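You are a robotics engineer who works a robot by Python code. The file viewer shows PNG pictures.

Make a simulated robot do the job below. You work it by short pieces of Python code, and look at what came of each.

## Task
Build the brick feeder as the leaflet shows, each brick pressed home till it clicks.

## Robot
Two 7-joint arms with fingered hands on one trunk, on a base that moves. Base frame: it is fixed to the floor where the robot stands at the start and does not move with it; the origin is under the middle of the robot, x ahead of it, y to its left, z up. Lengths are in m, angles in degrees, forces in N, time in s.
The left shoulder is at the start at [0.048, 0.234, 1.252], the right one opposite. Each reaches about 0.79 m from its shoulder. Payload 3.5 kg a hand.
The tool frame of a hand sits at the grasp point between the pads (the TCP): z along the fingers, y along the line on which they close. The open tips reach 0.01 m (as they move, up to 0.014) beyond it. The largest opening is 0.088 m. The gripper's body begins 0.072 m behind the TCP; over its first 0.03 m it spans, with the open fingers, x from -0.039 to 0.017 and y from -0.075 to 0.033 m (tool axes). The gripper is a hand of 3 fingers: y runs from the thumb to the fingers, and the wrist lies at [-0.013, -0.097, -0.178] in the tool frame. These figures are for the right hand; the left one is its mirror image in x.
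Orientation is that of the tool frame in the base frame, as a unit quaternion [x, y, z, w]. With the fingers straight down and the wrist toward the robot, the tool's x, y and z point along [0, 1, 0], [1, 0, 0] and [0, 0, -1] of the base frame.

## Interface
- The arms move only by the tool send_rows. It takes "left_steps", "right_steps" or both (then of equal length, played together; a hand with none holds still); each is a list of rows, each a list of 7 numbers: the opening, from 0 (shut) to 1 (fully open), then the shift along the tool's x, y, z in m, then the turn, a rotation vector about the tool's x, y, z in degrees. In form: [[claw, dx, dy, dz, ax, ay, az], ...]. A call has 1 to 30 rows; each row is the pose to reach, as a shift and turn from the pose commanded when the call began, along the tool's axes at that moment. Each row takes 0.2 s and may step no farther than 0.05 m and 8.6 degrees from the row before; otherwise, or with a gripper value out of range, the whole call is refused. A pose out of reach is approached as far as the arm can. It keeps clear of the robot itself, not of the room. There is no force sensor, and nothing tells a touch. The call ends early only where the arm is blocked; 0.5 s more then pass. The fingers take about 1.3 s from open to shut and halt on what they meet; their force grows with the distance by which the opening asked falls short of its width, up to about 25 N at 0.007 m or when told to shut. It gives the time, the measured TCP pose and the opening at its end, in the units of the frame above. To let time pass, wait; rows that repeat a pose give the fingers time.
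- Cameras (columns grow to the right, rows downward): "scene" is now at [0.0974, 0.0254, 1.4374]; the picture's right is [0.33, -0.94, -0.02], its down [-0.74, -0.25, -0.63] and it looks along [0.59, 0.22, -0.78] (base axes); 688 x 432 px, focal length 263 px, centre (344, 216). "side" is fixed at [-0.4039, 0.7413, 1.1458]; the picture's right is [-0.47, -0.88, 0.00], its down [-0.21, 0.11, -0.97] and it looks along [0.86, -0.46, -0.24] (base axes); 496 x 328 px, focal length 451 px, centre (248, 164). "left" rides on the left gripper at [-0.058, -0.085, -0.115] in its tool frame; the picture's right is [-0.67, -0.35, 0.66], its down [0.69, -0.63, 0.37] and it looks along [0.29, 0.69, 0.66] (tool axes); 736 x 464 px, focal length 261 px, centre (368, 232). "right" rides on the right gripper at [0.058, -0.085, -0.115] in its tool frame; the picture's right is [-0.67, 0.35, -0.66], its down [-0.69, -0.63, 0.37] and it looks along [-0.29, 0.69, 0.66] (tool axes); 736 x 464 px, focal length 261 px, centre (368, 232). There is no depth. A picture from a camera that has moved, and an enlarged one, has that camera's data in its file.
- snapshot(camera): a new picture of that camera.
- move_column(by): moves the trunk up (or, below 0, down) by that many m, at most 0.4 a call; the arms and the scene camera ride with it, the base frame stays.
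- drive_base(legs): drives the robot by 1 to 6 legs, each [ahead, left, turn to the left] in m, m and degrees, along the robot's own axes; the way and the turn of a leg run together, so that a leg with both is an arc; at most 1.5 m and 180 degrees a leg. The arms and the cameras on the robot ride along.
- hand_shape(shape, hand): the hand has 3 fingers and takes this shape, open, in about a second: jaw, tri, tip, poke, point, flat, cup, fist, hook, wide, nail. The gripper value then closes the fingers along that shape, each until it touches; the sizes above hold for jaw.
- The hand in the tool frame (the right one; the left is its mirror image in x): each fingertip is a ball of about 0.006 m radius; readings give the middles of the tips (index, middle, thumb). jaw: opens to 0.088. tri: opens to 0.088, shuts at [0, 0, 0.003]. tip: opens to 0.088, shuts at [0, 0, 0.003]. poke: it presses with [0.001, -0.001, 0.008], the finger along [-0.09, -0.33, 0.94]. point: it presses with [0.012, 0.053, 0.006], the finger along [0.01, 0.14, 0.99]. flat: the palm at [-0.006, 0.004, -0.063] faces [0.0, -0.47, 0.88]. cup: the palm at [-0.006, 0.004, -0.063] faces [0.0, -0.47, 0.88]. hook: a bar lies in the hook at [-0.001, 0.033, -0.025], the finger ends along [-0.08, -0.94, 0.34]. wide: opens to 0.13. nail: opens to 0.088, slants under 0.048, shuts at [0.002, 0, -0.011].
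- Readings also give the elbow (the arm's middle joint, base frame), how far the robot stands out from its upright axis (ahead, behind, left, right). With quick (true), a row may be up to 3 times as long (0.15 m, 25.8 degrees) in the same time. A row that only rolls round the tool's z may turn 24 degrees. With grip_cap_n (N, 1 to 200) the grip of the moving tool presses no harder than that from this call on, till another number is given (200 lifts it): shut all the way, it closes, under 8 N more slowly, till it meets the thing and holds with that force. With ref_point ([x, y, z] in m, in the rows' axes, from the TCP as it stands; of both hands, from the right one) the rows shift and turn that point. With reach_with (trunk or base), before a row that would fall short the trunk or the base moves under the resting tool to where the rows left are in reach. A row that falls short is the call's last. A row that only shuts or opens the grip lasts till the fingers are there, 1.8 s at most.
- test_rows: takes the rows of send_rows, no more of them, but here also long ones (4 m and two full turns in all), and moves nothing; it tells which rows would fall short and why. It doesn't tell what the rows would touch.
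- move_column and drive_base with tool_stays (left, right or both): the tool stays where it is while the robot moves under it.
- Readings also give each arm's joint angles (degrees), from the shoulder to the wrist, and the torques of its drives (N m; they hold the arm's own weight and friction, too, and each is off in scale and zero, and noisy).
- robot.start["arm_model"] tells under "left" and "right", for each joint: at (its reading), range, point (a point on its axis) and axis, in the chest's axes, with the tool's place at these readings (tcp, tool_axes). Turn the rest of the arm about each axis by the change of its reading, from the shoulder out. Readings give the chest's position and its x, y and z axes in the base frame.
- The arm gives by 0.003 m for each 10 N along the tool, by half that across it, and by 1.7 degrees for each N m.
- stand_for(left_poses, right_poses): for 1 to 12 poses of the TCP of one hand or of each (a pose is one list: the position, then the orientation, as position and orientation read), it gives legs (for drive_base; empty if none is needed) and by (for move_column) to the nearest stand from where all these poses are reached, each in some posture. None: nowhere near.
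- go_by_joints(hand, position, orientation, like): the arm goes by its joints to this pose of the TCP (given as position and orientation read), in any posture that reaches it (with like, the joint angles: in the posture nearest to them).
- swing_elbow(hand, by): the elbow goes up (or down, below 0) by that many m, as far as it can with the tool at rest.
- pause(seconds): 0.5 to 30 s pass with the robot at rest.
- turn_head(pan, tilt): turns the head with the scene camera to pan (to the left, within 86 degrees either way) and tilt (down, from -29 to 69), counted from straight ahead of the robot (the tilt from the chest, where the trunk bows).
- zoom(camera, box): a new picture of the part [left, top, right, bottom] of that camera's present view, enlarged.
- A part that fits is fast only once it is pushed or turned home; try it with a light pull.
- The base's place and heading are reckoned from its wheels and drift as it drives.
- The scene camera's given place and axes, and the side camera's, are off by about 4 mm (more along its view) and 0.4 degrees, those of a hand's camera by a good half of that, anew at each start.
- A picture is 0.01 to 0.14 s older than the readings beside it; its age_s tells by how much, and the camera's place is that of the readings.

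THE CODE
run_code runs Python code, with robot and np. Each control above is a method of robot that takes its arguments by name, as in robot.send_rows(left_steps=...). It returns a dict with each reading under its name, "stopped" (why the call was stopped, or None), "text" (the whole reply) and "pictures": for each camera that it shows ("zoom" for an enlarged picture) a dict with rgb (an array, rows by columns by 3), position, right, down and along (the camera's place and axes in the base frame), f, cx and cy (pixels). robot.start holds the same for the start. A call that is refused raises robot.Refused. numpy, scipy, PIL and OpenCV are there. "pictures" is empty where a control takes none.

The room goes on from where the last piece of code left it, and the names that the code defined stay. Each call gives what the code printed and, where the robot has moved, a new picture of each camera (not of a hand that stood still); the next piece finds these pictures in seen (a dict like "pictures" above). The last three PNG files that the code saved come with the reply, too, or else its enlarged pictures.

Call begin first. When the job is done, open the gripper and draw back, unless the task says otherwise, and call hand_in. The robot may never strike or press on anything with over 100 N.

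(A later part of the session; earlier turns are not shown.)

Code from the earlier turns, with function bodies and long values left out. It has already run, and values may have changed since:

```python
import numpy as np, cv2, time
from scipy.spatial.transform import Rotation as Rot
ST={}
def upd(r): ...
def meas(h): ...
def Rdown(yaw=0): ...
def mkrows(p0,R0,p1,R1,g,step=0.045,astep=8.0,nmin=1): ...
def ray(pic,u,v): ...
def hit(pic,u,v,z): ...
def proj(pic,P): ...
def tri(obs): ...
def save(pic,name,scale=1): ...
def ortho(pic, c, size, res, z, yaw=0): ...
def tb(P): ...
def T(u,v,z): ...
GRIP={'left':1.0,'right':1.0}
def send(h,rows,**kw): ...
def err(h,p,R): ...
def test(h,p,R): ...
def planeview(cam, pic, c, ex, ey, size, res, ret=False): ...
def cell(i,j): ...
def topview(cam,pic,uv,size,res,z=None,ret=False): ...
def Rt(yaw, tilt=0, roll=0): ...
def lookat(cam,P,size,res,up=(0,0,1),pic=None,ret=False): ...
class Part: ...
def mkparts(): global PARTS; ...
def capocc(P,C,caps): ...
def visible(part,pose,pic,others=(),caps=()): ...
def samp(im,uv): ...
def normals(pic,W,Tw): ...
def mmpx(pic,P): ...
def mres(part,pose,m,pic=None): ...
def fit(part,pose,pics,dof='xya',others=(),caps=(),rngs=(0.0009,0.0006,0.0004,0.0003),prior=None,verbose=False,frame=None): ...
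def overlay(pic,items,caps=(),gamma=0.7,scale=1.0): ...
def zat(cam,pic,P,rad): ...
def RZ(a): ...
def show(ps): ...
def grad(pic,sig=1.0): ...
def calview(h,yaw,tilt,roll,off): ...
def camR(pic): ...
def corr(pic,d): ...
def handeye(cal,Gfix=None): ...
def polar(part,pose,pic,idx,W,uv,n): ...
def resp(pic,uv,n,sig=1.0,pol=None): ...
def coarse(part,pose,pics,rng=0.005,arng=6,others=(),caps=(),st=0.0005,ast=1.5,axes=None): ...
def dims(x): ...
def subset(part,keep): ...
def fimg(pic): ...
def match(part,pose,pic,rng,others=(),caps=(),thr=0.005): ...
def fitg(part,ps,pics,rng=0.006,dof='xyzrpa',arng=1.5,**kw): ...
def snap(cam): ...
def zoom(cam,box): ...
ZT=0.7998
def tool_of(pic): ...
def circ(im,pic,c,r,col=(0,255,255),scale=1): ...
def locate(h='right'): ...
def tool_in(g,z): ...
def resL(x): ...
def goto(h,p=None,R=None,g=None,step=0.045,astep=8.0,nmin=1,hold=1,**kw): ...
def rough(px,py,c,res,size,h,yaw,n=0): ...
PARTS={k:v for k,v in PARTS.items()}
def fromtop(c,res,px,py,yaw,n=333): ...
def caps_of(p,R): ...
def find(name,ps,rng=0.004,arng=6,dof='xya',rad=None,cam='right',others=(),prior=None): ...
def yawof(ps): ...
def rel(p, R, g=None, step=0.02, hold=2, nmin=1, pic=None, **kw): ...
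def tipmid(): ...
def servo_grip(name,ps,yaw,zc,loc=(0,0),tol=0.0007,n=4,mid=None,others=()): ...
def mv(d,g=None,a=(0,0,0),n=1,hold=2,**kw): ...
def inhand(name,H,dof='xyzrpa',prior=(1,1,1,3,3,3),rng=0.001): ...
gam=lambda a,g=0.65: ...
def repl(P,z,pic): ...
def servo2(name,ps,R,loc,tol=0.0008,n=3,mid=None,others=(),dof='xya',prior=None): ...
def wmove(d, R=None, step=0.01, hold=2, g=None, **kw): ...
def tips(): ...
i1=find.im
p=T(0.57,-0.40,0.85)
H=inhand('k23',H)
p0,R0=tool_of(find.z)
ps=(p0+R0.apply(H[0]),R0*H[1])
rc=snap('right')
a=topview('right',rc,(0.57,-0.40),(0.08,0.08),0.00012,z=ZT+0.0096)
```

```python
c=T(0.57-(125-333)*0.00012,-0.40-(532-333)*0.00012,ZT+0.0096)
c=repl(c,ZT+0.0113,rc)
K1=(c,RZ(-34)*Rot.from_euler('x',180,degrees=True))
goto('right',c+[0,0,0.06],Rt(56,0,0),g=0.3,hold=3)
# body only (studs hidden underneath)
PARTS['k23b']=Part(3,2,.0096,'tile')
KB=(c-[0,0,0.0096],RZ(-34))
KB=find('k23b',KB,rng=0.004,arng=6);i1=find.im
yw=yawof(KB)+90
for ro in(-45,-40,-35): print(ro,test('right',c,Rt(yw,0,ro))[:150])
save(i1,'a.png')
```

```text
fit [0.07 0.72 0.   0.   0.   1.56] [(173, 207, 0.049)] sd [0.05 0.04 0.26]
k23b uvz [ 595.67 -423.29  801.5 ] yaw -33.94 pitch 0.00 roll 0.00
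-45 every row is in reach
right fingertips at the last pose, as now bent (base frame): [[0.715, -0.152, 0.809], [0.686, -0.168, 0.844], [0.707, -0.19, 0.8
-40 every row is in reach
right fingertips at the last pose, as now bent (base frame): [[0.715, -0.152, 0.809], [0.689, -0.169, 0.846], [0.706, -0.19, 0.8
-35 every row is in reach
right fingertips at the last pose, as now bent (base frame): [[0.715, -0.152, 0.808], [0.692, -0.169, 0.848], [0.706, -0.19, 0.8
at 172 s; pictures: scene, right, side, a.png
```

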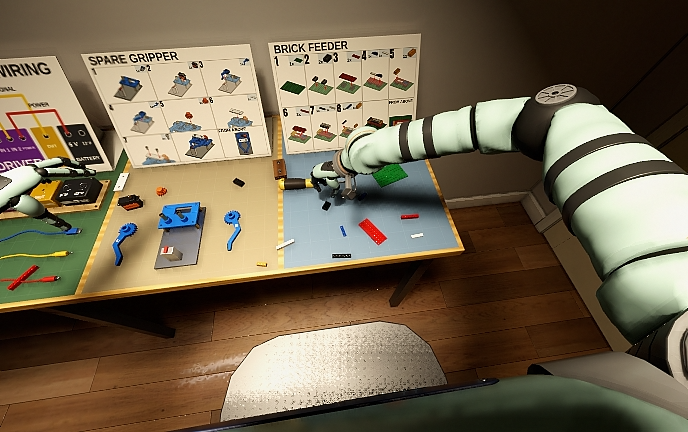

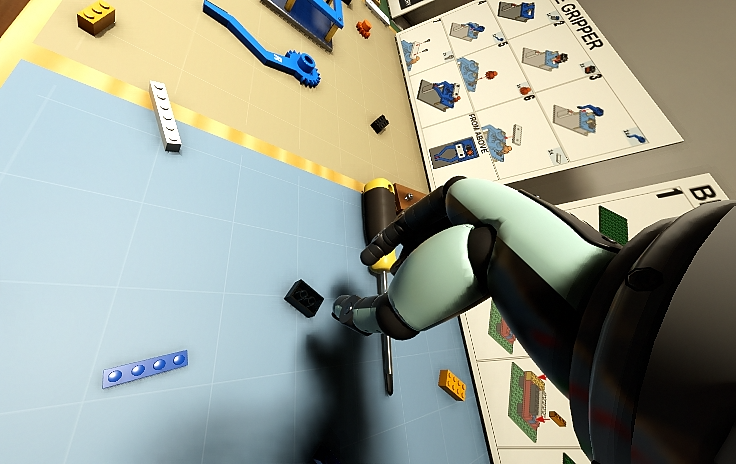

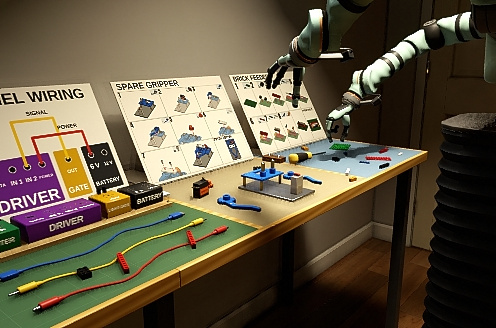

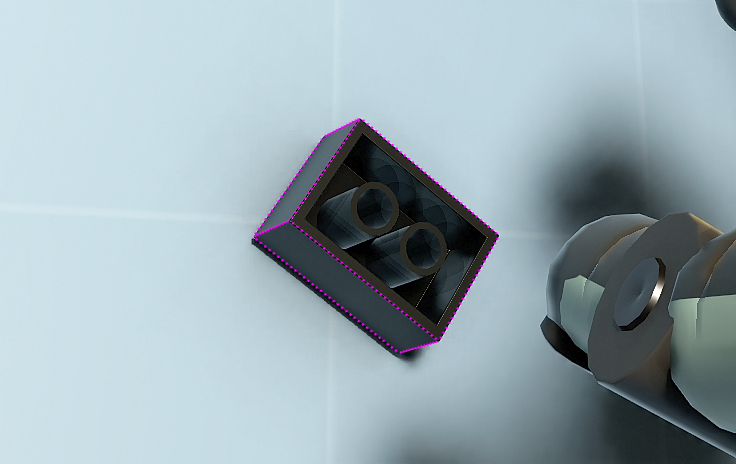

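```python
R=Rt(yw,0,-42)
goto('right',c+[0,0,0.06],R,hold=1);goto('right',c+[0,0,0.025],R,hold=3,step=0.02)
KB=servo2('k23b',KB,R,[0,0,0.022],n=1)
KB=servo2('k23b',KB,R,[0,0,0.0062],n=2,tol=0.001);i1=find.im
mv([0,0,0],g=0.0,hold=1,grip_cap_n=3);tips()
KB=find('k23b',KB,rng=0.002,arng=1.5,dof='xyzrpa',prior=(2,2,1,4,4,4))
p,Rr=tool_of(find.z);H=(Rr.inv().apply(KB[0]-p),Rr.inv()*KB[1]);print((H[0]+H[1].apply([0,0,0.0062]))*1000)
save(np.hstack([i1,find.im]),'a.png')
```

```text
fit [-0.07 -0.14  0.    0.    0.   -0.4 ] [(204, 207, 0.063)] sd [0.07 0.04 0.3 ]
k23b uvz [ 595.3  -423.51  801.5 ] yaw -33.58 pitch 0.00 roll 0.00
to go [7.56 2.1  7.47] [ 0.12 -0.02  0.29]
fit [ 0.87  0.19  0.    0.    0.   -1.11] [(189, 203, 0.028)] sd [0.07 0.04 0.32]
k23b uvz [ 597.87 -423.48  801.5 ] yaw -33.94 pitch 0.00 roll 0.00
to go [-0.83  0.39  1.36] [-0.02 -0.27 -0.33]
fit [0.21 0.21 0.   0.   0.   0.01] [(189, 203, 0.026)] sd [0.07 0.04 0.32]
k23b uvz [ 597.88 -423.47  801.5 ] yaw -33.93 pitch 0.00 roll 0.00
to go [ 9.69  0.34 13.15] [-0.02 -0.27 -0.33]
fit [-0.76  0.14  0.    0.    0.    0.59] [(149, 166, 0.066)] sd [0.09 0.07 0.5 ]
k23b uvz [ 594.62 -424.16  801.5 ] yaw -34.09 pitch 0.00 roll 0.00
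to go [ 0.88 -1.55 -2.18] [-0.04  0.38  0.29]
fit [ 0.64 -0.11  0.    0.    0.   -0.56] [(144, 163, 0.045)] sd [0.1  0.06 0.52]
k23b uvz [ 596.86 -424.32  801.5 ] yaw -33.90 pitch 0.00 roll 0.00
to go [-0.75  0.16  0.17] [0.3  0.21 0.06]
179.3 0.0101 [[0.0007, 0.0099, 0.0037], [-0.007, -0.0026, -0.0436], [0.0004, -0.0142, 0.0027]]
fit [-0.45 -0.22 -0.33 -0.48 -1.01  0.98] [(69, 110, 0.048)] sd [0.86 0.54 0.34 0.63 0.49 0.66]
k23b uvz [ 595.06 -425.99  801.17] yaw -32.92 pitch -1.08 roll -0.27
[ 0.3046 -2.1541  2.5614]
at 179 s; pictures: scene, right, side, a.png
```

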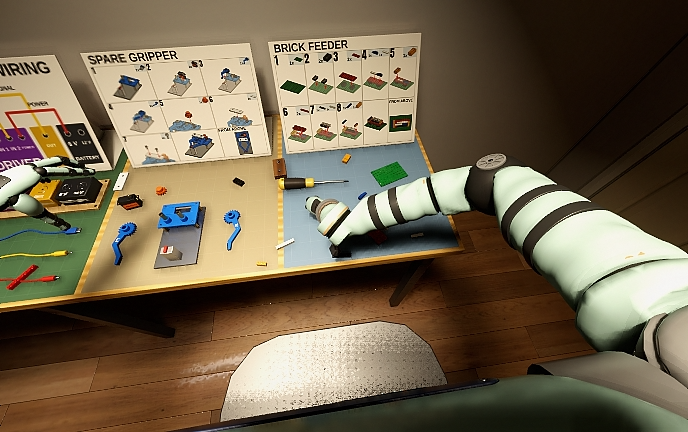

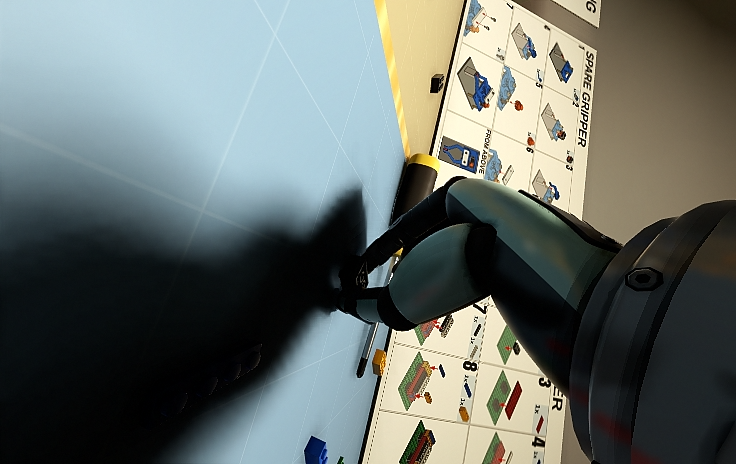

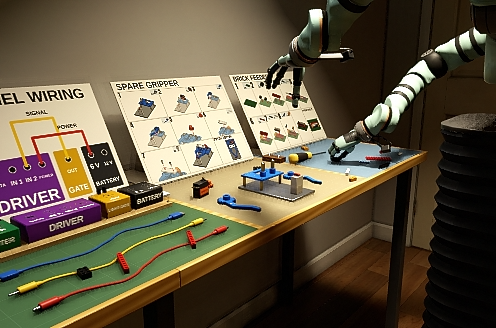

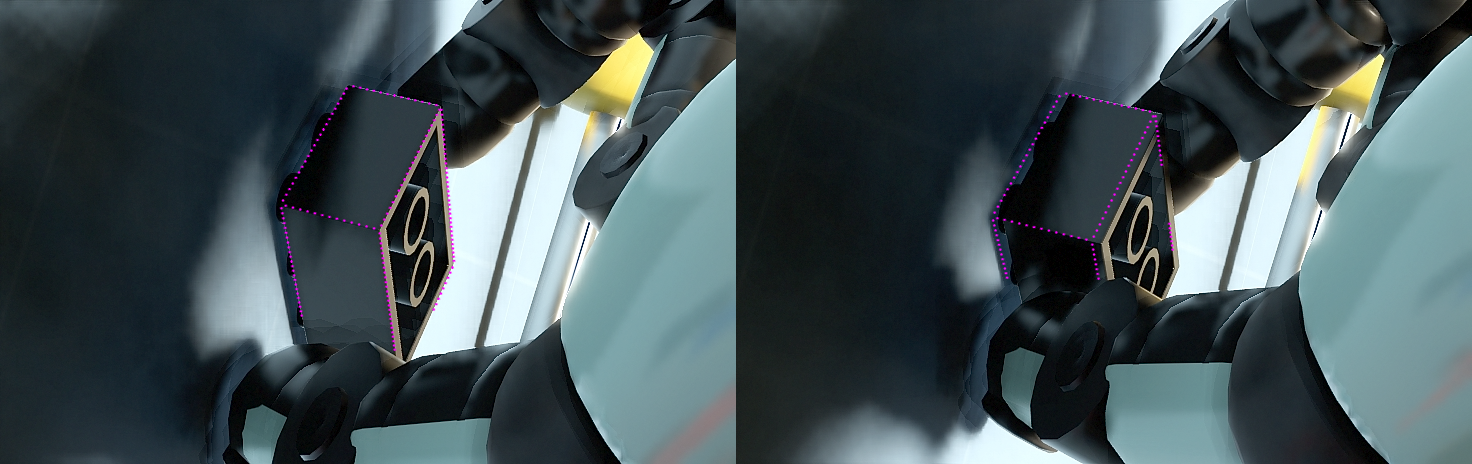

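```python
wmove([0,0,20],step=0.004);tips()
def inhand(name,H,dof='xyzrpa',prior=(1.5,1.5,1.5,4,4,4),rng=0.002,arng=3):
    q=PARTS[name];pic=snap('right');p,R=tool_of(pic);ps=(p+R.apply(H[0]),R*H[1])
    z=zat('right',pic,ps[0]+ps[1].apply([0,0,q.h/2]),np.hypot(q.a,q.b)+0.008);p,R=tool_of(z);ps=(p+R.apply(H[0]),R*H[1]);caps=caps_of(p,R)
    d=ps[0]-z['position'];d/=np.linalg.norm(d);a=np.cross(d,[0,0,1]);a/=np.linalg.norm(a)
    if rng: ps=coarse(q,ps,[z],rng=rng,arng=arng,caps=caps,st=0.0004,axes=[a,np.cross(d,a)])
    g=fitg(q,ps,[z],rng=0,dof=dof,caps=caps,prior=prior,verbose=True)
    find.z=z;find.caps=caps;find.im=overlay(z,[(q,g)],caps);inhand.ps=g
    H=(R.inv().apply(g[0]-p),R.inv()*g[1]);print('in hand',H[0]*1000,ST['right_grip_width'],show(g));return H
H=inhand('k23b',H);i1=find.im
p=T(0.57,-0.41,0.84)
goto('right',p,Rt(yw,0,48),step=0.02,astep=5,hold=2);tips()
H=inhand('k23b',H);ps=inhand.ps
print('long axis',ps[1].apply([1,0,0]),'lowest',(ps[1].apply(PARTS['k23b'].P)+ps[0])[:,2].min())
save(np.hstack([i1,find.im]),'a.png')
```

```text
180.9 0.0094 [[0.0007, 0.0099, 0.0037], [-0.0069, -0.0033, -0.0441], [0.0004, -0.0142, 0.0027]]
fit [ 0.16 -0.25 -0.59 -1.16  2.63 -1.54] [(80, 109, 0.065)] sd [0.76 0.47 0.31 1.04 0.53 1.19]
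in hand [ 4.4655 -2.0113  7.4509] 0.0094 uvz [ 594.63 -426.62  820.73] yaw -32.99 pitch 1.42 roll -1.86
186.1 0.0093 [[0.0007, 0.0099, 0.0037], [-0.0069, -0.0033, -0.0441], [0.0004, -0.0142, 0.0027]]
fit [-0.67 -0.09  0.04  0.07  2.72  1.64] [(93, 114, 0.121)] sd [0.19 0.67 0.66 0.62 0.42 0.56]
in hand [ 5.4457 -2.1988  8.1055] 0.0093 uvz [ 560.26 -408.81  837.81] yaw 143.88 pitch 85.49 roll 174.51
long axis [-0.0762  0.0191 -0.9969] lowest 0.825140766926497
at 186 s; pictures: scene, right, side, a.png
```

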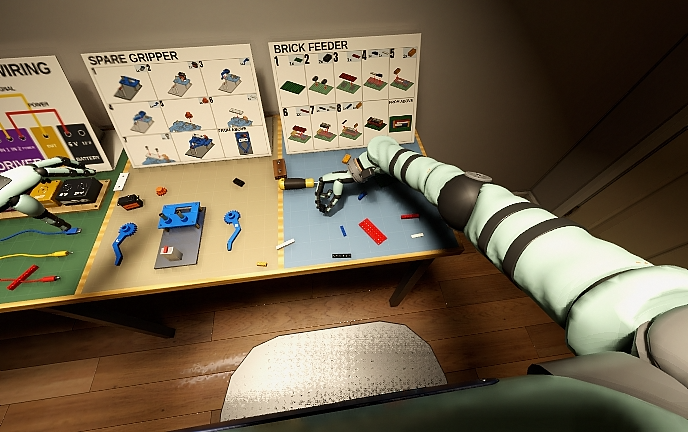

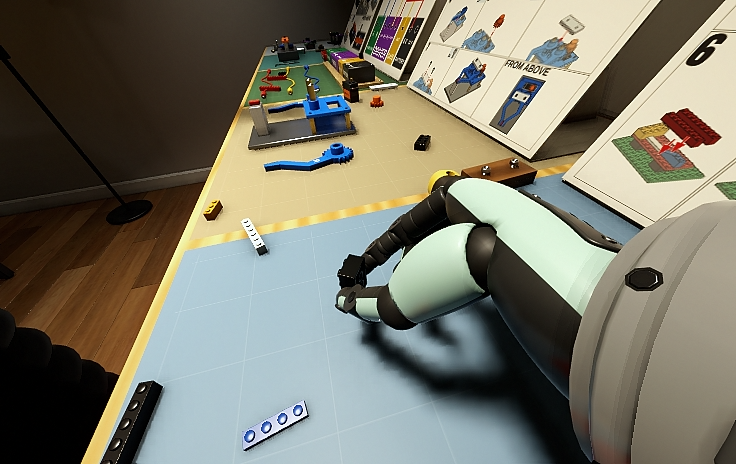

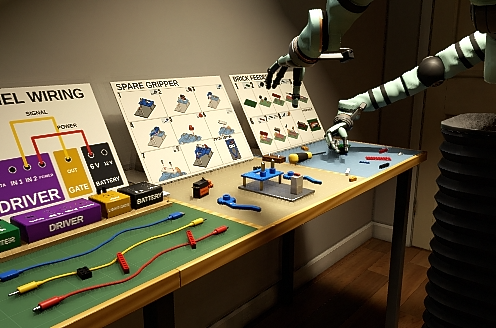

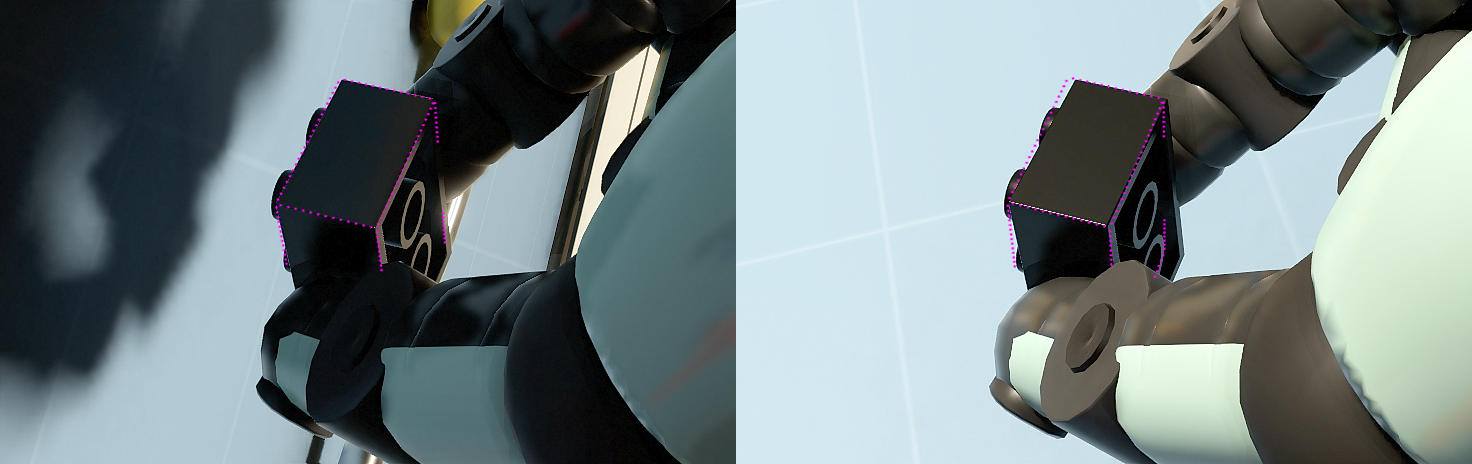

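```python
def ballz():
    p,R=tool_of(snap('right'));return (p+R.apply(tipmid()))[2]-ZT
z=ballz();print(z)
wmove([0,0,(0.017-z)*1000],step=0.008,hold=3);z=ballz();print(z)
wmove([0,0,(0.0126-z)*1000],step=0.002,hold=3);z=ballz();print(z);tips()
p,R=meas('right')
a=lookat('right',p,(0.05,0.05),0.0001);b=lookat('scene',p,(0.05,0.05),0.0001);c_=lookat('side',p,(0.05,0.05),0.0001)
save(gam(np.hstack([a,b,c_])),'a.png')
```

```text
0.03761900115961525
0.02919281840903387
0.027641503186112915
187.7 0.0093 [[0.0007, 0.0099, 0.0037], [-0.0069, -0.0033, -0.0441], [0.0004, -0.0142, 0.0027]]
at 188 s; pictures: scene, right, side, a.png
```

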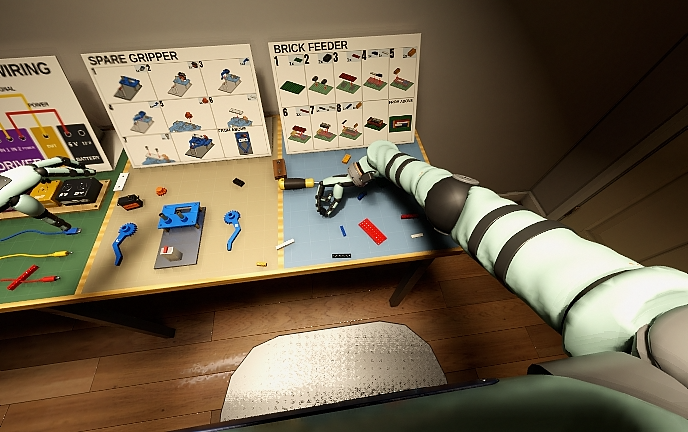

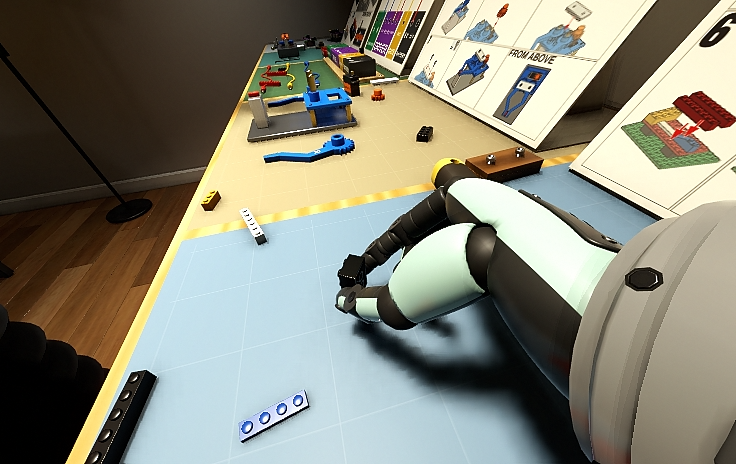

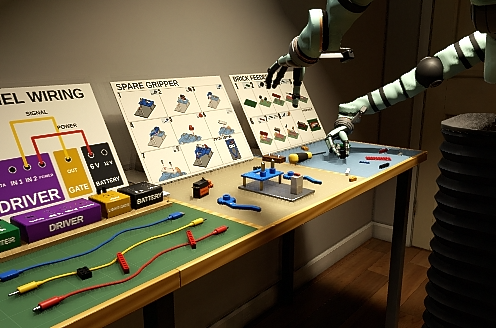

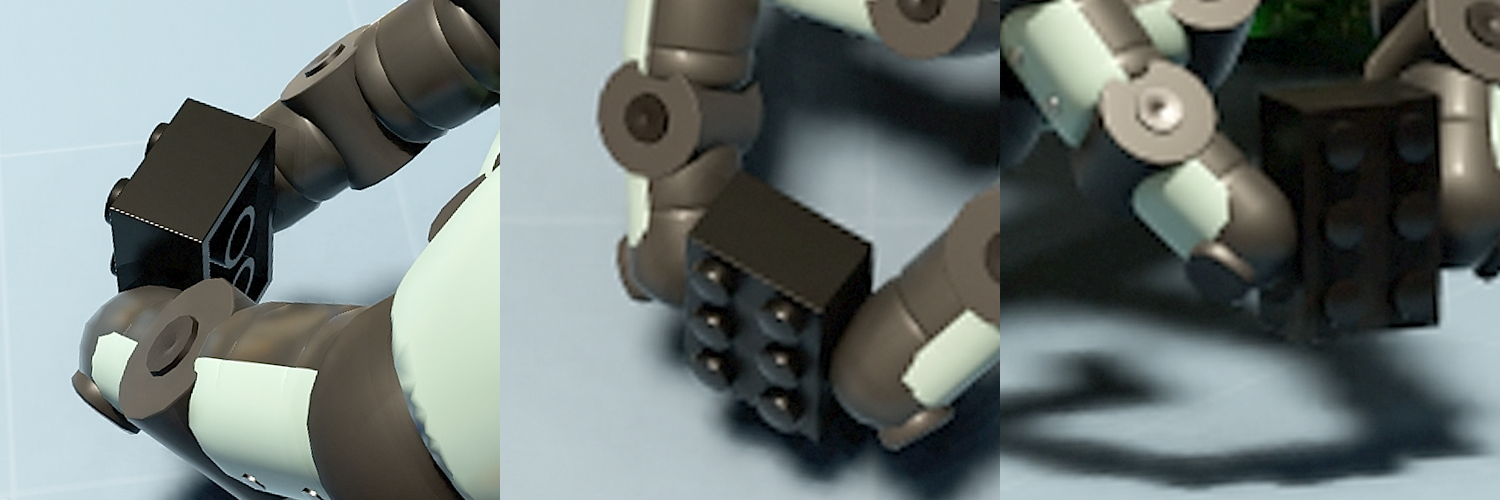

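```python
print(ST['right_joint angles'],tb(ST['right_elbow']),ST['right_joint torques'])
p,R=meas('right');print(tb(p))
print(test('right',p+[0,0,-0.015],R))
print(test('right',T(0.52,-0.42,0.815),R))
```

```text
[60.7, 9.5, -58.1, 16.1, 152.0, -83.9, -25.2] [ 0.3836 -0.6188  1.0828] [14.8, 2.04, 2.11, 0.94, 0.37, 0.04, -0.04]
[ 0.5684 -0.411   0.8269]
right hand would fall short: row 1 (row 1: the arm is stretched; short by 0.012 m and 0.0 degrees; the last pose is in reach with the trunk moved by -0.1 m; with reach_with the robot looks for a place from which the rows are in reach)
right fingertips at the last pose, as now bent (base frame): [[0.678, -0.158, 0.811], [0.716, -0.179, 0.837], [0.675, -0.181, 0.811]]
every row is in reach
right fingertips at the last pose, as now bent (base frame): [[0.637, -0.184, 0.815], [0.675, -0.206, 0.84], [0.633, -0.208, 0.814]]
at 188 s; pictures: scene, side
```

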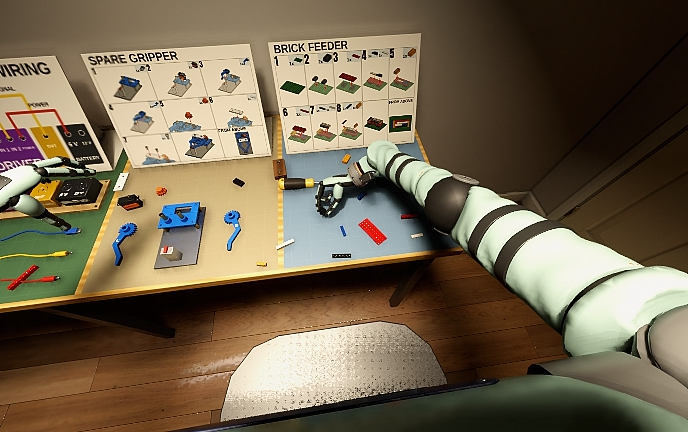

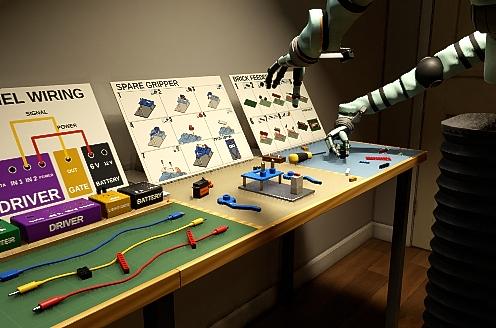

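```python
r=mv([0,0,0],hold=0);print(r['text'][:300]); print([k for k in r])
r=upd(robot.move_column(by=-0.08,tool_stays='both'));print(r['text'])
def send(h,rows,**kw):
    r=upd(robot.send_rows(**{h+'_steps':rows},**kw)); GRIP[h]=rows[-1][0];send.last=r
    odd=[l for l in r['text'].split('\n') if ('short' in l or 'stop' in l.lower() or 'block' in l)]
    if r['stopped'] or odd: raise RuntimeError('send: %s %s'%(r['stopped'],odd))
    return r
print(ballz())
```

```text
clock: 188.0
left_position: [0.4606, 0.1935, 1.05]
left_orientation: [0.685, 0.707, 0.125, 0.123]
left_grip_width: 0.0878
left_shape: jaw
left_fingertips: [[-0.0052, 0.0488, 0.0018], [0.0092, 0.0497, 0.0037], [0.0004, -0.0505, 0.0005]]
left_joint angles: [0.9, 118.5, -29.5, 119.2, 80.1, 9.0, 17.4]
l
['stopped', 'text', 'clock', 'left_position', 'left_orientation', 'left_grip_width', 'left_shape', 'left_fingertips', 'left_joint angles', 'left_joint torques', 'left_elbow', 'right_position', 'right_orientation', 'right_grip_width', 'right_shape', 'right_fingertips', 'right_joint angles', 'right_joint torques', 'right_elbow', "right joints allow a turn about the tool's z of", 'trunk travel left (down, up)', 'robot x, y, heading', 'stands out', 'chest position', 'chest axes', 'head pan, tilt', 'pictures']
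clock: 189.9
left_position: [0.4613, 0.1925, 1.0498]
left_orientation: [0.685, 0.707, 0.126, 0.123]
left_grip_width: 0.0878
left_shape: jaw
left_fingertips: [[-0.0052, 0.0488, 0.0018], [0.0092, 0.0497, 0.0037], [0.0004, -0.0505, 0.0005]]
left_joint angles: [8.7, 146.0, -39.8, 124.1, 66.6, 31.5, 36.1]
left_joint torques: [3.79, 8.05, 3.09, -2.2, -0.13, 0.47, -0.08]
left_elbow: [0.1381, 0.077, 1.3886]
right_position: [0.6799, -0.1677, 0.8289]
right_orientation: [0.097, 0.907, 0.044, -0.407]
right_grip_width: 0.0092
right_shape: tip
right_fingertips: [[0.0007, 0.0099, 0.0037], [-0.0069, -0.0033, -0.0441], [0.0004, -0.0142, 0.0027]]
right_joint angles: [61.1, 33.1, -60.7, 65.0, 142.1, -67.4, -3.7]
right_joint torques: [13.89, 3.22, 5.12, 1.62, 0.41, 0.1, 0.01]
right_elbow: [0.6474, -0.5294, 1.013]
trunk travel left (down, up): [-0.23, 0.225]
robot x, y, heading: [0.2272, -0.3476, 22.6]
stands out: [0.605, 0.26, 0.535, 0.403]
chest position: [0.24, -0.3403, 1.1528]
chest axes: [[0.9154, 0.3784, -0.1374], [-0.3822, 0.9241, -0.0008], [0.1267, 0.0533, 0.9905]]
head pan, tilt: [-8.0, 55.0]
0.028995347727561294
at 190 s; pictures: scene, side
```

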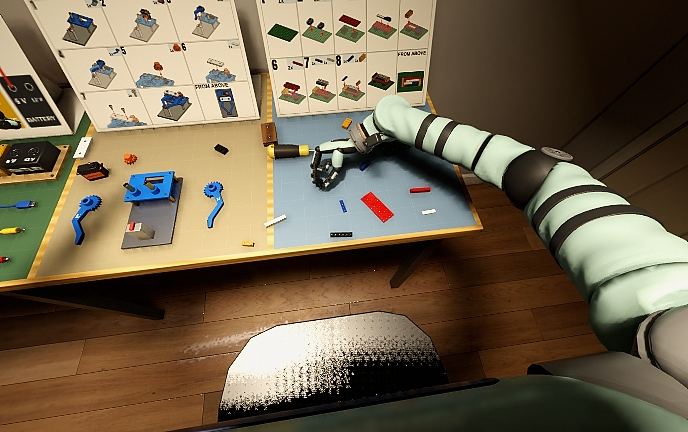

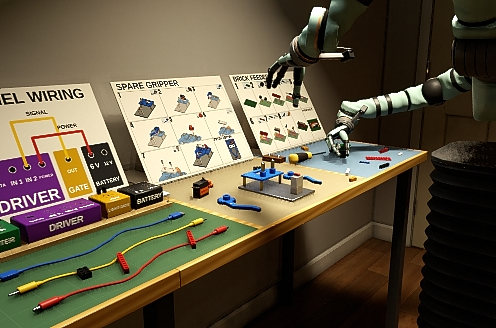

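```python
z=ballz();wmove([0,0,(0.016-z)*1000],step=0.005,hold=3);z=ballz();print(z)
wmove([0,0,(0.0126-z)*1000],step=0.002,hold=3);z=ballz();print(z);tips()
p,R=meas('right')
a=lookat('right',p,(0.05,0.05),0.0001);b=lookat('scene',p,(0.05,0.05),0.0001);c_=lookat('side',p,(0.05,0.05),0.0001)
save(gam(np.hstack([a,b,c_])),'a.png')
```

```text
0.01438503751405773
0.011894659375807803
193.0 0.0092 [[0.0007, 0.0099, 0.0037], [-0.0069, -0.0033, -0.0441], [0.0004, -0.0142, 0.0027]]
at 193 s; pictures: scene, right, side, a.png
```

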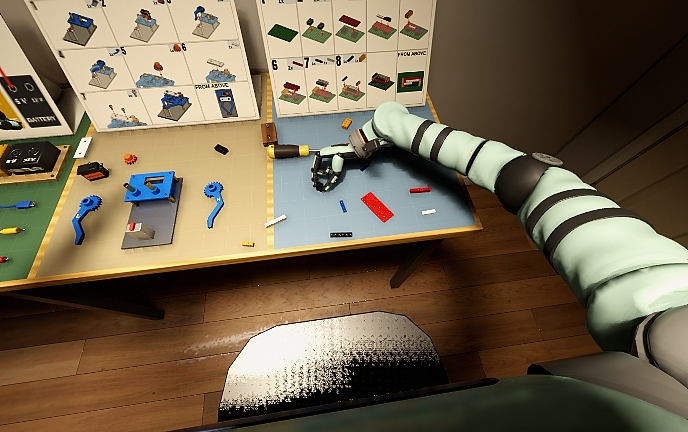

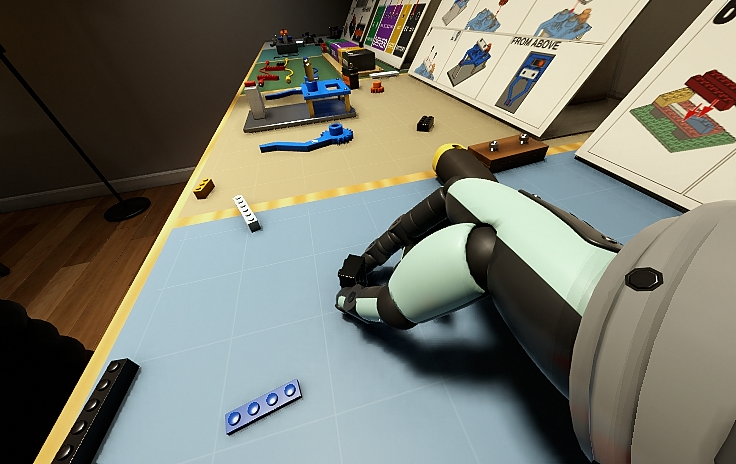

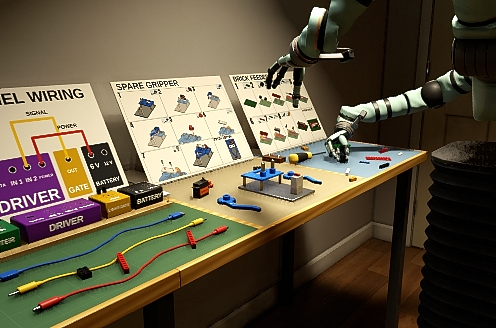

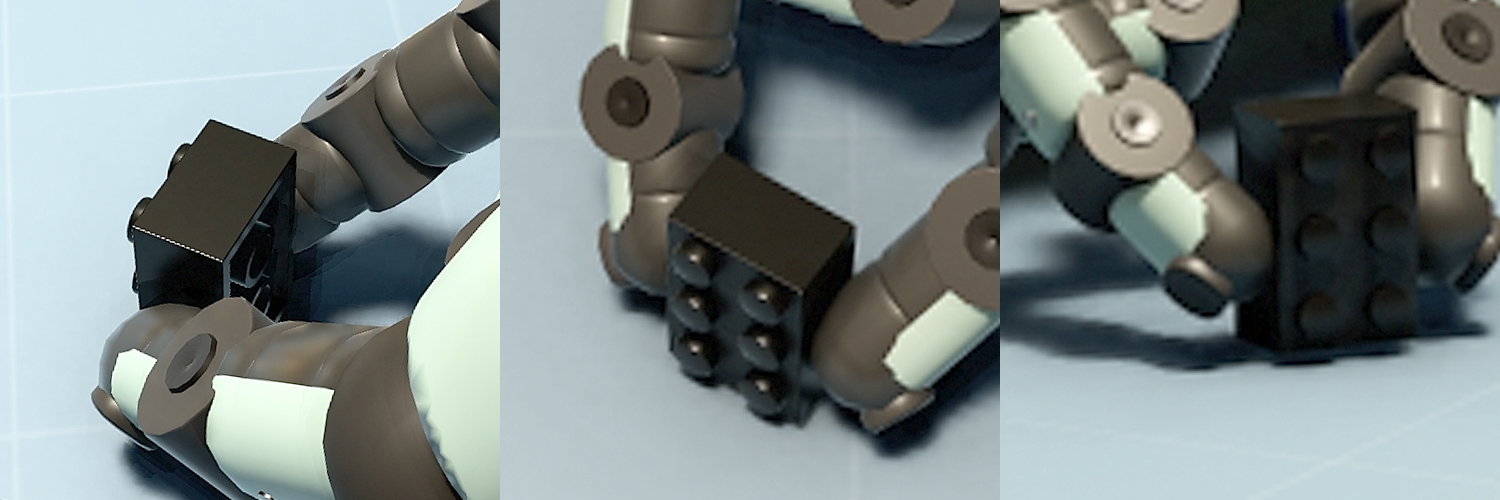

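```python
wmove([0,0,-0.7],hold=2);print(ballz())
p,R=tool_of(snap('right'));bc=p+R.apply(tipmid())
mv([0,0,0],g=0.3,hold=2);tips()
wmove([0,0,35],step=0.007)
Rs=RZ(yw+90)*Rot.from_euler('y',90,degrees=True)
K1=(np.r_[bc[:2],ZT+0.0119]-Rs.apply([0,0,0.0034]),Rs)
goto('right',bc+[0,0,0.04],Rt(yw,0,-10),hold=3)
K1=find('k23',K1,rng=0.004,arng=4.5)
save(find.im,'a.png')
```

```text
0.012715029102423614
195.5 0.0226 [[0.0003, 0.0197, 0.0038], [-0.0067, -0.002, -0.04], [0.0001, -0.0202, 0.0027]]
fit [ 0.22 -0.35  0.    0.    0.   -2.02] [(287, 324, 0.106)] sd [0.08 0.08 0.56]
k23 uvz [ 567.43 -415.49  811.7 ] yaw 145.55 pitch 90.00 roll 0.00
at 200 s; pictures: scene, right, side, a.png
```

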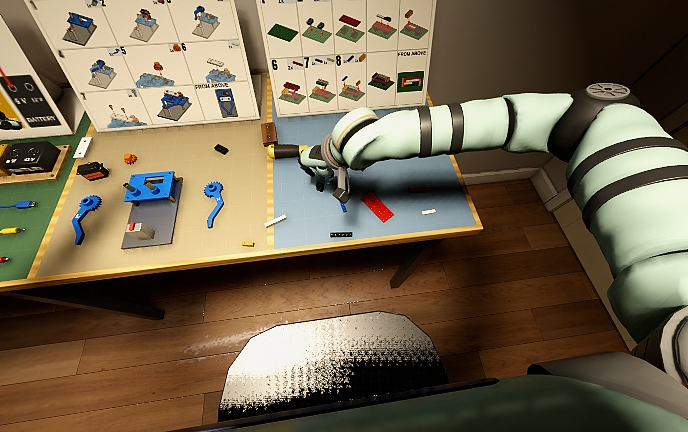

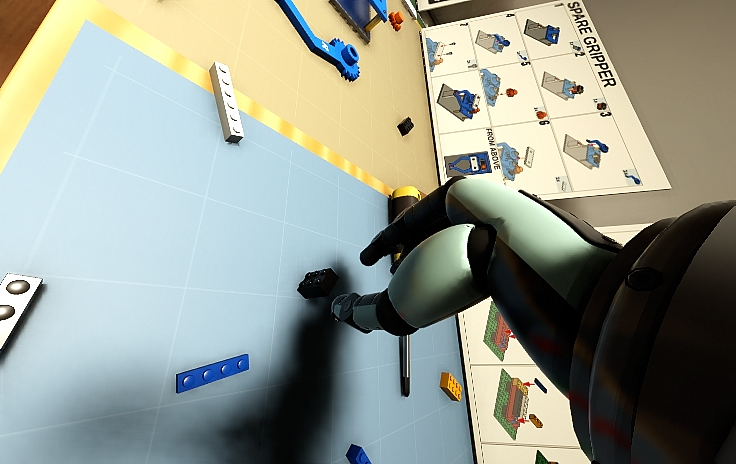

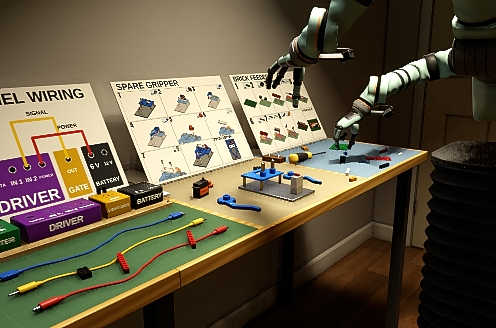

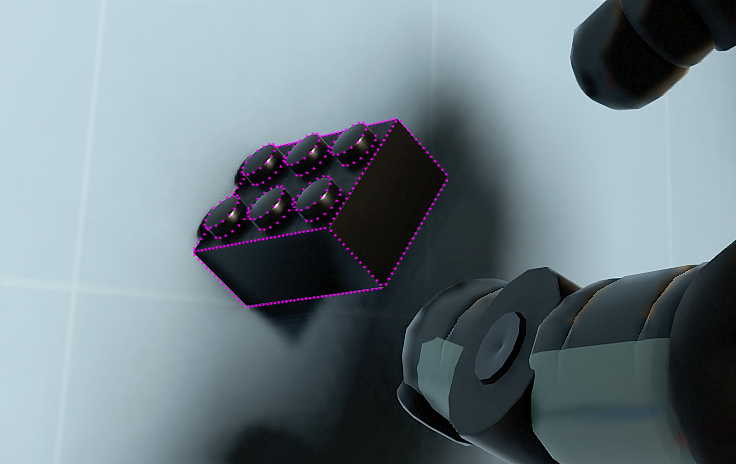

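```python
R=Rt(yw,0,-38)
goto('right',bc+[0,0,0.035],R,hold=3,step=0.02)
K1=servo2('k23',K1,R,[-0.026,0,0.006],n=1)
K1=servo2('k23',K1,R,[-0.001,0,0.006],n=3,tol=0.001);i1=find.im
mv([0,0,0],g=0.0,hold=1,grip_cap_n=3);tips()
p,Rr=tool_of(snap('right'));H=(Rr.inv().apply(K1[0]-p),Rr.inv()*K1[1])
wmove([0,0,6],step=0.003);tips()
H=inhand('k23',H);print((H[0]+H[1].apply([0,0,0.006]))*1000)
save(np.hstack([i1,find.im]),'a.png')
```

```text
fit [-0.43 -0.17  0.    0.    0.   -0.01] [(262, 346, 0.1)] sd [0.1  0.07 0.69]
k23 uvz [ 568.91 -415.74  811.7 ] yaw 145.54 pitch 90.00 roll 0.00
to go [7.31 3.06 3.29] [ 0.3  -0.07  0.13]
fit [-0.06 -0.22  0.    0.    0.   -0.61] [(271, 346, 0.099)] sd [0.09 0.07 0.71]
k23 uvz [ 569.17 -415.22  811.7 ] yaw 145.68 pitch 90.00 roll 0.00
to go [0.39 0.59 0.67] [-0.07 -0.12 -0.22]
fit [0.2 0.2 0.  0.  0.  0.8] [(275, 346, 0.098)] sd [0.09 0.07 0.73]
k23 uvz [ 569.17 -415.22  811.7 ] yaw 145.73 pitch 90.00 roll 0.00
to go [15.74  0.55 20.41] [-0.07 -0.12 -0.22]
fit [ 0.63  0.36  0.    0.    0.   -0.14] [(245, 301, 0.086)] sd [0.11 0.09 0.81]
k23 uvz [ 568.58 -416.75  811.7 ] yaw 145.59 pitch 90.00 roll 0.00
to go [-0.04  0.19 -1.69] [ 0.04  0.14 -0.03]
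fit [-1.14 -0.63  0.    0.    0.   -1.5 ] [(235, 293, 0.095)] sd [0.12 0.09 0.48]
k23 uvz [ 566.   -414.77  811.7 ] yaw 144.09 pitch 90.00 roll 0.00
to go [ 1.41 -2.18 -1.32] [ 0.15  0.08 -0.01]
fit [ 1.5   0.5   0.    0.    0.   -0.11] [(236, 282, 0.089)] sd [0.14 0.11 1.06]
k23 uvz [ 568.74 -415.99  811.7 ] yaw 144.74 pitch 90.00 roll 0.00
to go [-1.44  0.2   1.13] [-0.01  0.16 -0.08]
206.0 0.0095 [[-0.0008, 0.0106, 0.0043], [-0.0062, -0.0029, -0.0419], [0.0005, -0.0142, 0.0036]]
207.1 0.0083 [[0.0005, 0.0106, 0.0043], [-0.0078, -0.003, -0.0454], [0.0005, -0.0142, 0.0036]]
fit [ 0.43  0.11 -0.24 -1.36  0.38 -0.27] [(146, 170, 0.071)] sd [0.51 0.25 0.29 0.67 0.83 1.2 ]
in hand [-5.8408 -0.6685  9.6102] 0.0083 uvz [ 568.02 -415.21  818.66] yaw -129.54 pitch 88.53 roll 82.86
[-1.1336 -0.8216  5.8928]
at 207 s; pictures: scene, right, side, a.png
```

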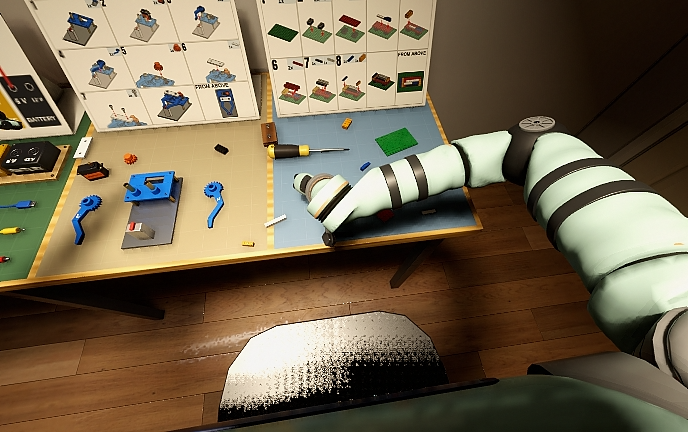

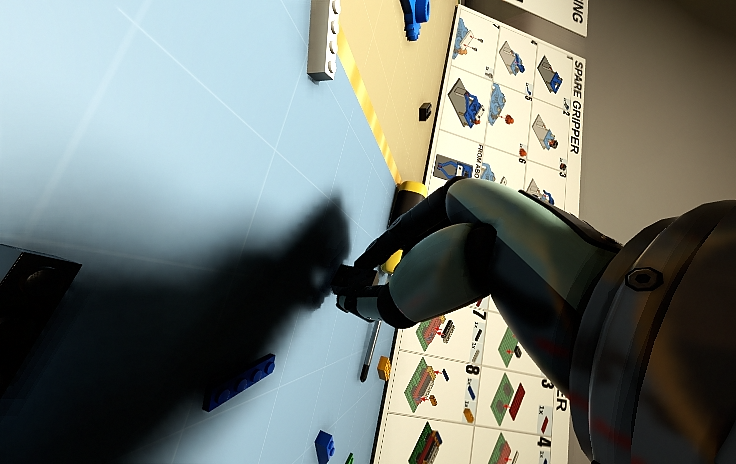

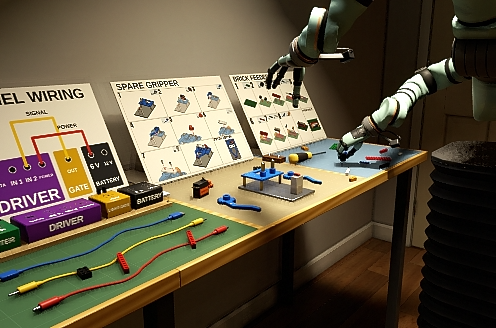

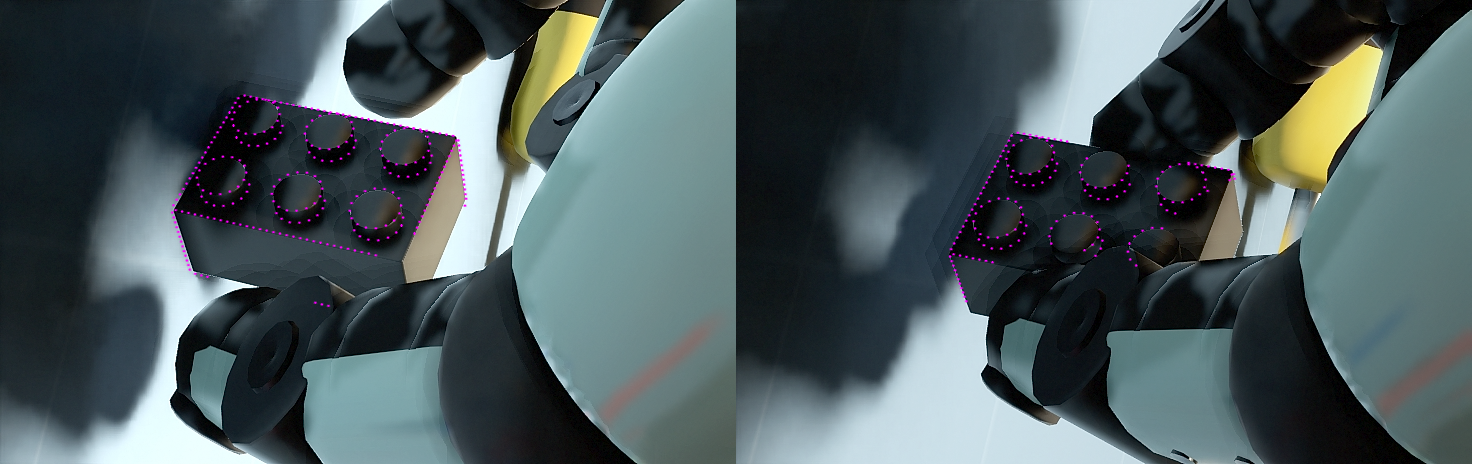

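```python
wmove([0,0,20],step=0.01)
goto('right',T(0.57,-0.41,0.84),Rt(yw,0,48),step=0.02,astep=5,hold=2);tips()
H=inhand('k23',H);i1=find.im;ps=inhand.ps
low=(ps[1].apply(PARTS['k23'].P)+ps[0])[:,2].min()-ZT;z=ballz();print(ps[1].apply([0,0,1]),low,z)
zt=max(z-low+0.0003,0.0070);print(zt)
wmove([0,0,(zt+0.004-z)*1000],step=0.006,hold=3);z=ballz();print(z)
wmove([0,0,(zt-z)*1000],step=0.002,hold=3);z=ballz();print(z);tips()
p,R=meas('right')
b=lookat('scene',p,(0.05,0.05),0.05/464);c_=lookat('side',p,(0.05,0.05),0.05/464)
save(np.hstack([i1,gam(c_)]),'a.png')
```

```text
212.3 0.009 [[0.0005, 0.0106, 0.0043], [-0.0078, -0.003, -0.0454], [0.0003, -0.0139, 0.0025]]
fit [-0.3   0.02 -0.11 -1.18  0.39  0.19] [(167, 176, 0.054)] sd [0.15 0.34 0.39 0.54 0.69 0.55]
in hand [-5.7209 -0.7068  9.9028] 0.009 uvz [ 565.   -409.78  830.09] yaw 147.76 pitch 3.49 roll -0.29
[-0.0608  0.0058  0.9981] 0.02952991713483144 0.03918797878769664
0.009958061652865202
0.013615181234142515
0.008824179863683113
215.1 0.0077 [[0.0005, 0.0106, 0.0043], [-0.0078, -0.003, -0.0454], [0.0008, -0.0133, 0.003]]
at 215 s; pictures: scene, right, side, a.png
```

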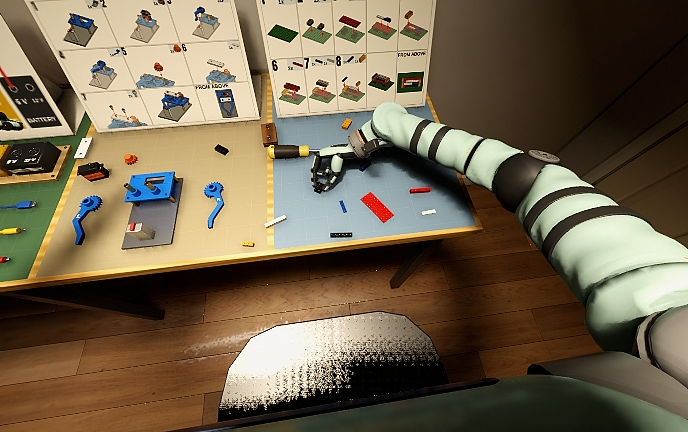

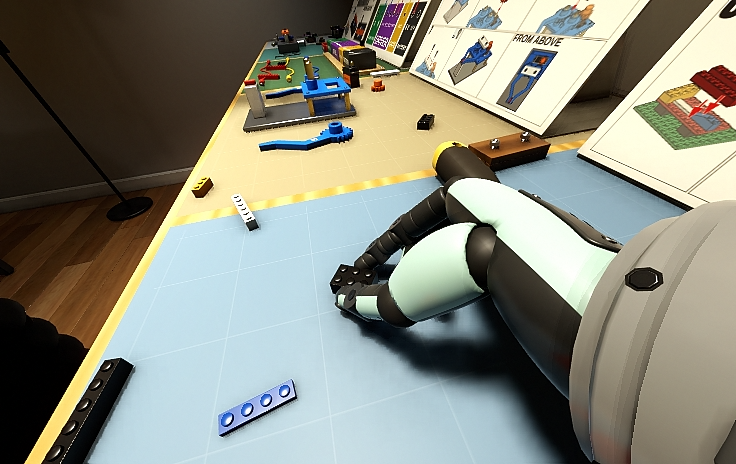

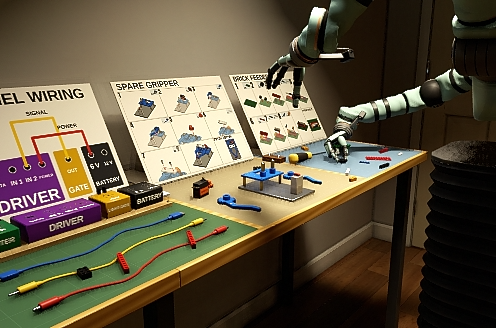

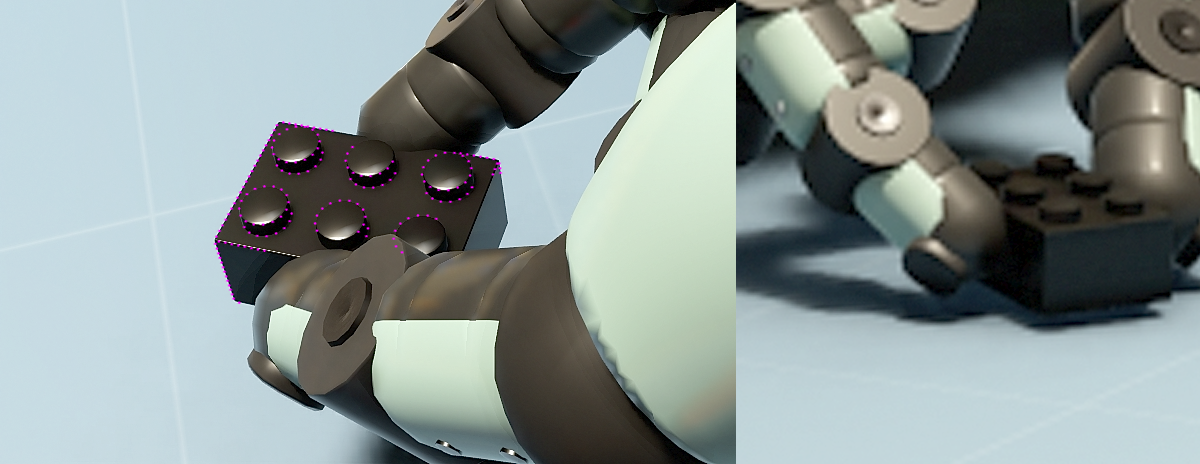

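```python
wmove([0,0,-1.2],hold=2);print(ballz());tips()
c_=lookat('side',p,(0.05,0.05),0.05/464)
p,R=tool_of(snap('right'));ps=(p+R.apply(H[0]),R*H[1])
mv([0,0,0],g=0.3,hold=2);tips()
d_=lookat('side',p,(0.05,0.05),0.05/464)
wmove([0,0,40],step=0.008)
K1=(np.r_[ps[0][:2],ZT],RZ(yawof(ps)-180))
goto('right',K1[0]+[0,0,0.07],Rt(20,0,0),hold=1)
r=upd(robot.swing_elbow(hand='right',by=-0.12));print(ST['right_joint angles'],tb(ST['right_elbow']))
r=upd(robot.swing_elbow(hand='left',by=-0.2));print(ST['left_joint angles'],tb(ST['left_elbow']))
K1=find('k23',K1,rng=0.004,arng=4.5)
save(np.hstack([gam(c_),gam(d_),find.im]),'a.png')
```

```text
0.009762694242366976
215.8 0.0077 [[0.0005, 0.0106, 0.0043], [-0.0078, -0.003, -0.0454], [0.0008, -0.0133, 0.003]]
217.6 0.0258 [[0.0, 0.0194, 0.0036], [-0.007, -0.0032, -0.0396], [0.0002, -0.0199, 0.0018]]
[63.6, 33.0, -62.3, 108.2, 60.7, -95.4, 91.5] [ 0.409  -0.7329  1.0239]
[65.4, 128.4, -75.0, 126.3, -39.6, 13.5, 136.6] [0.0926 0.0978 1.2924]
fit [ 0.3  -0.3   0.    0.    0.    0.11] [(325, 348, 0.119)] sd [0.07 0.04 0.27]
k23 uvz [ 563.99 -411.    799.8 ] yaw -33.57 pitch 0.00 roll 0.00
at 225 s; pictures: scene, right, side, a.png
```

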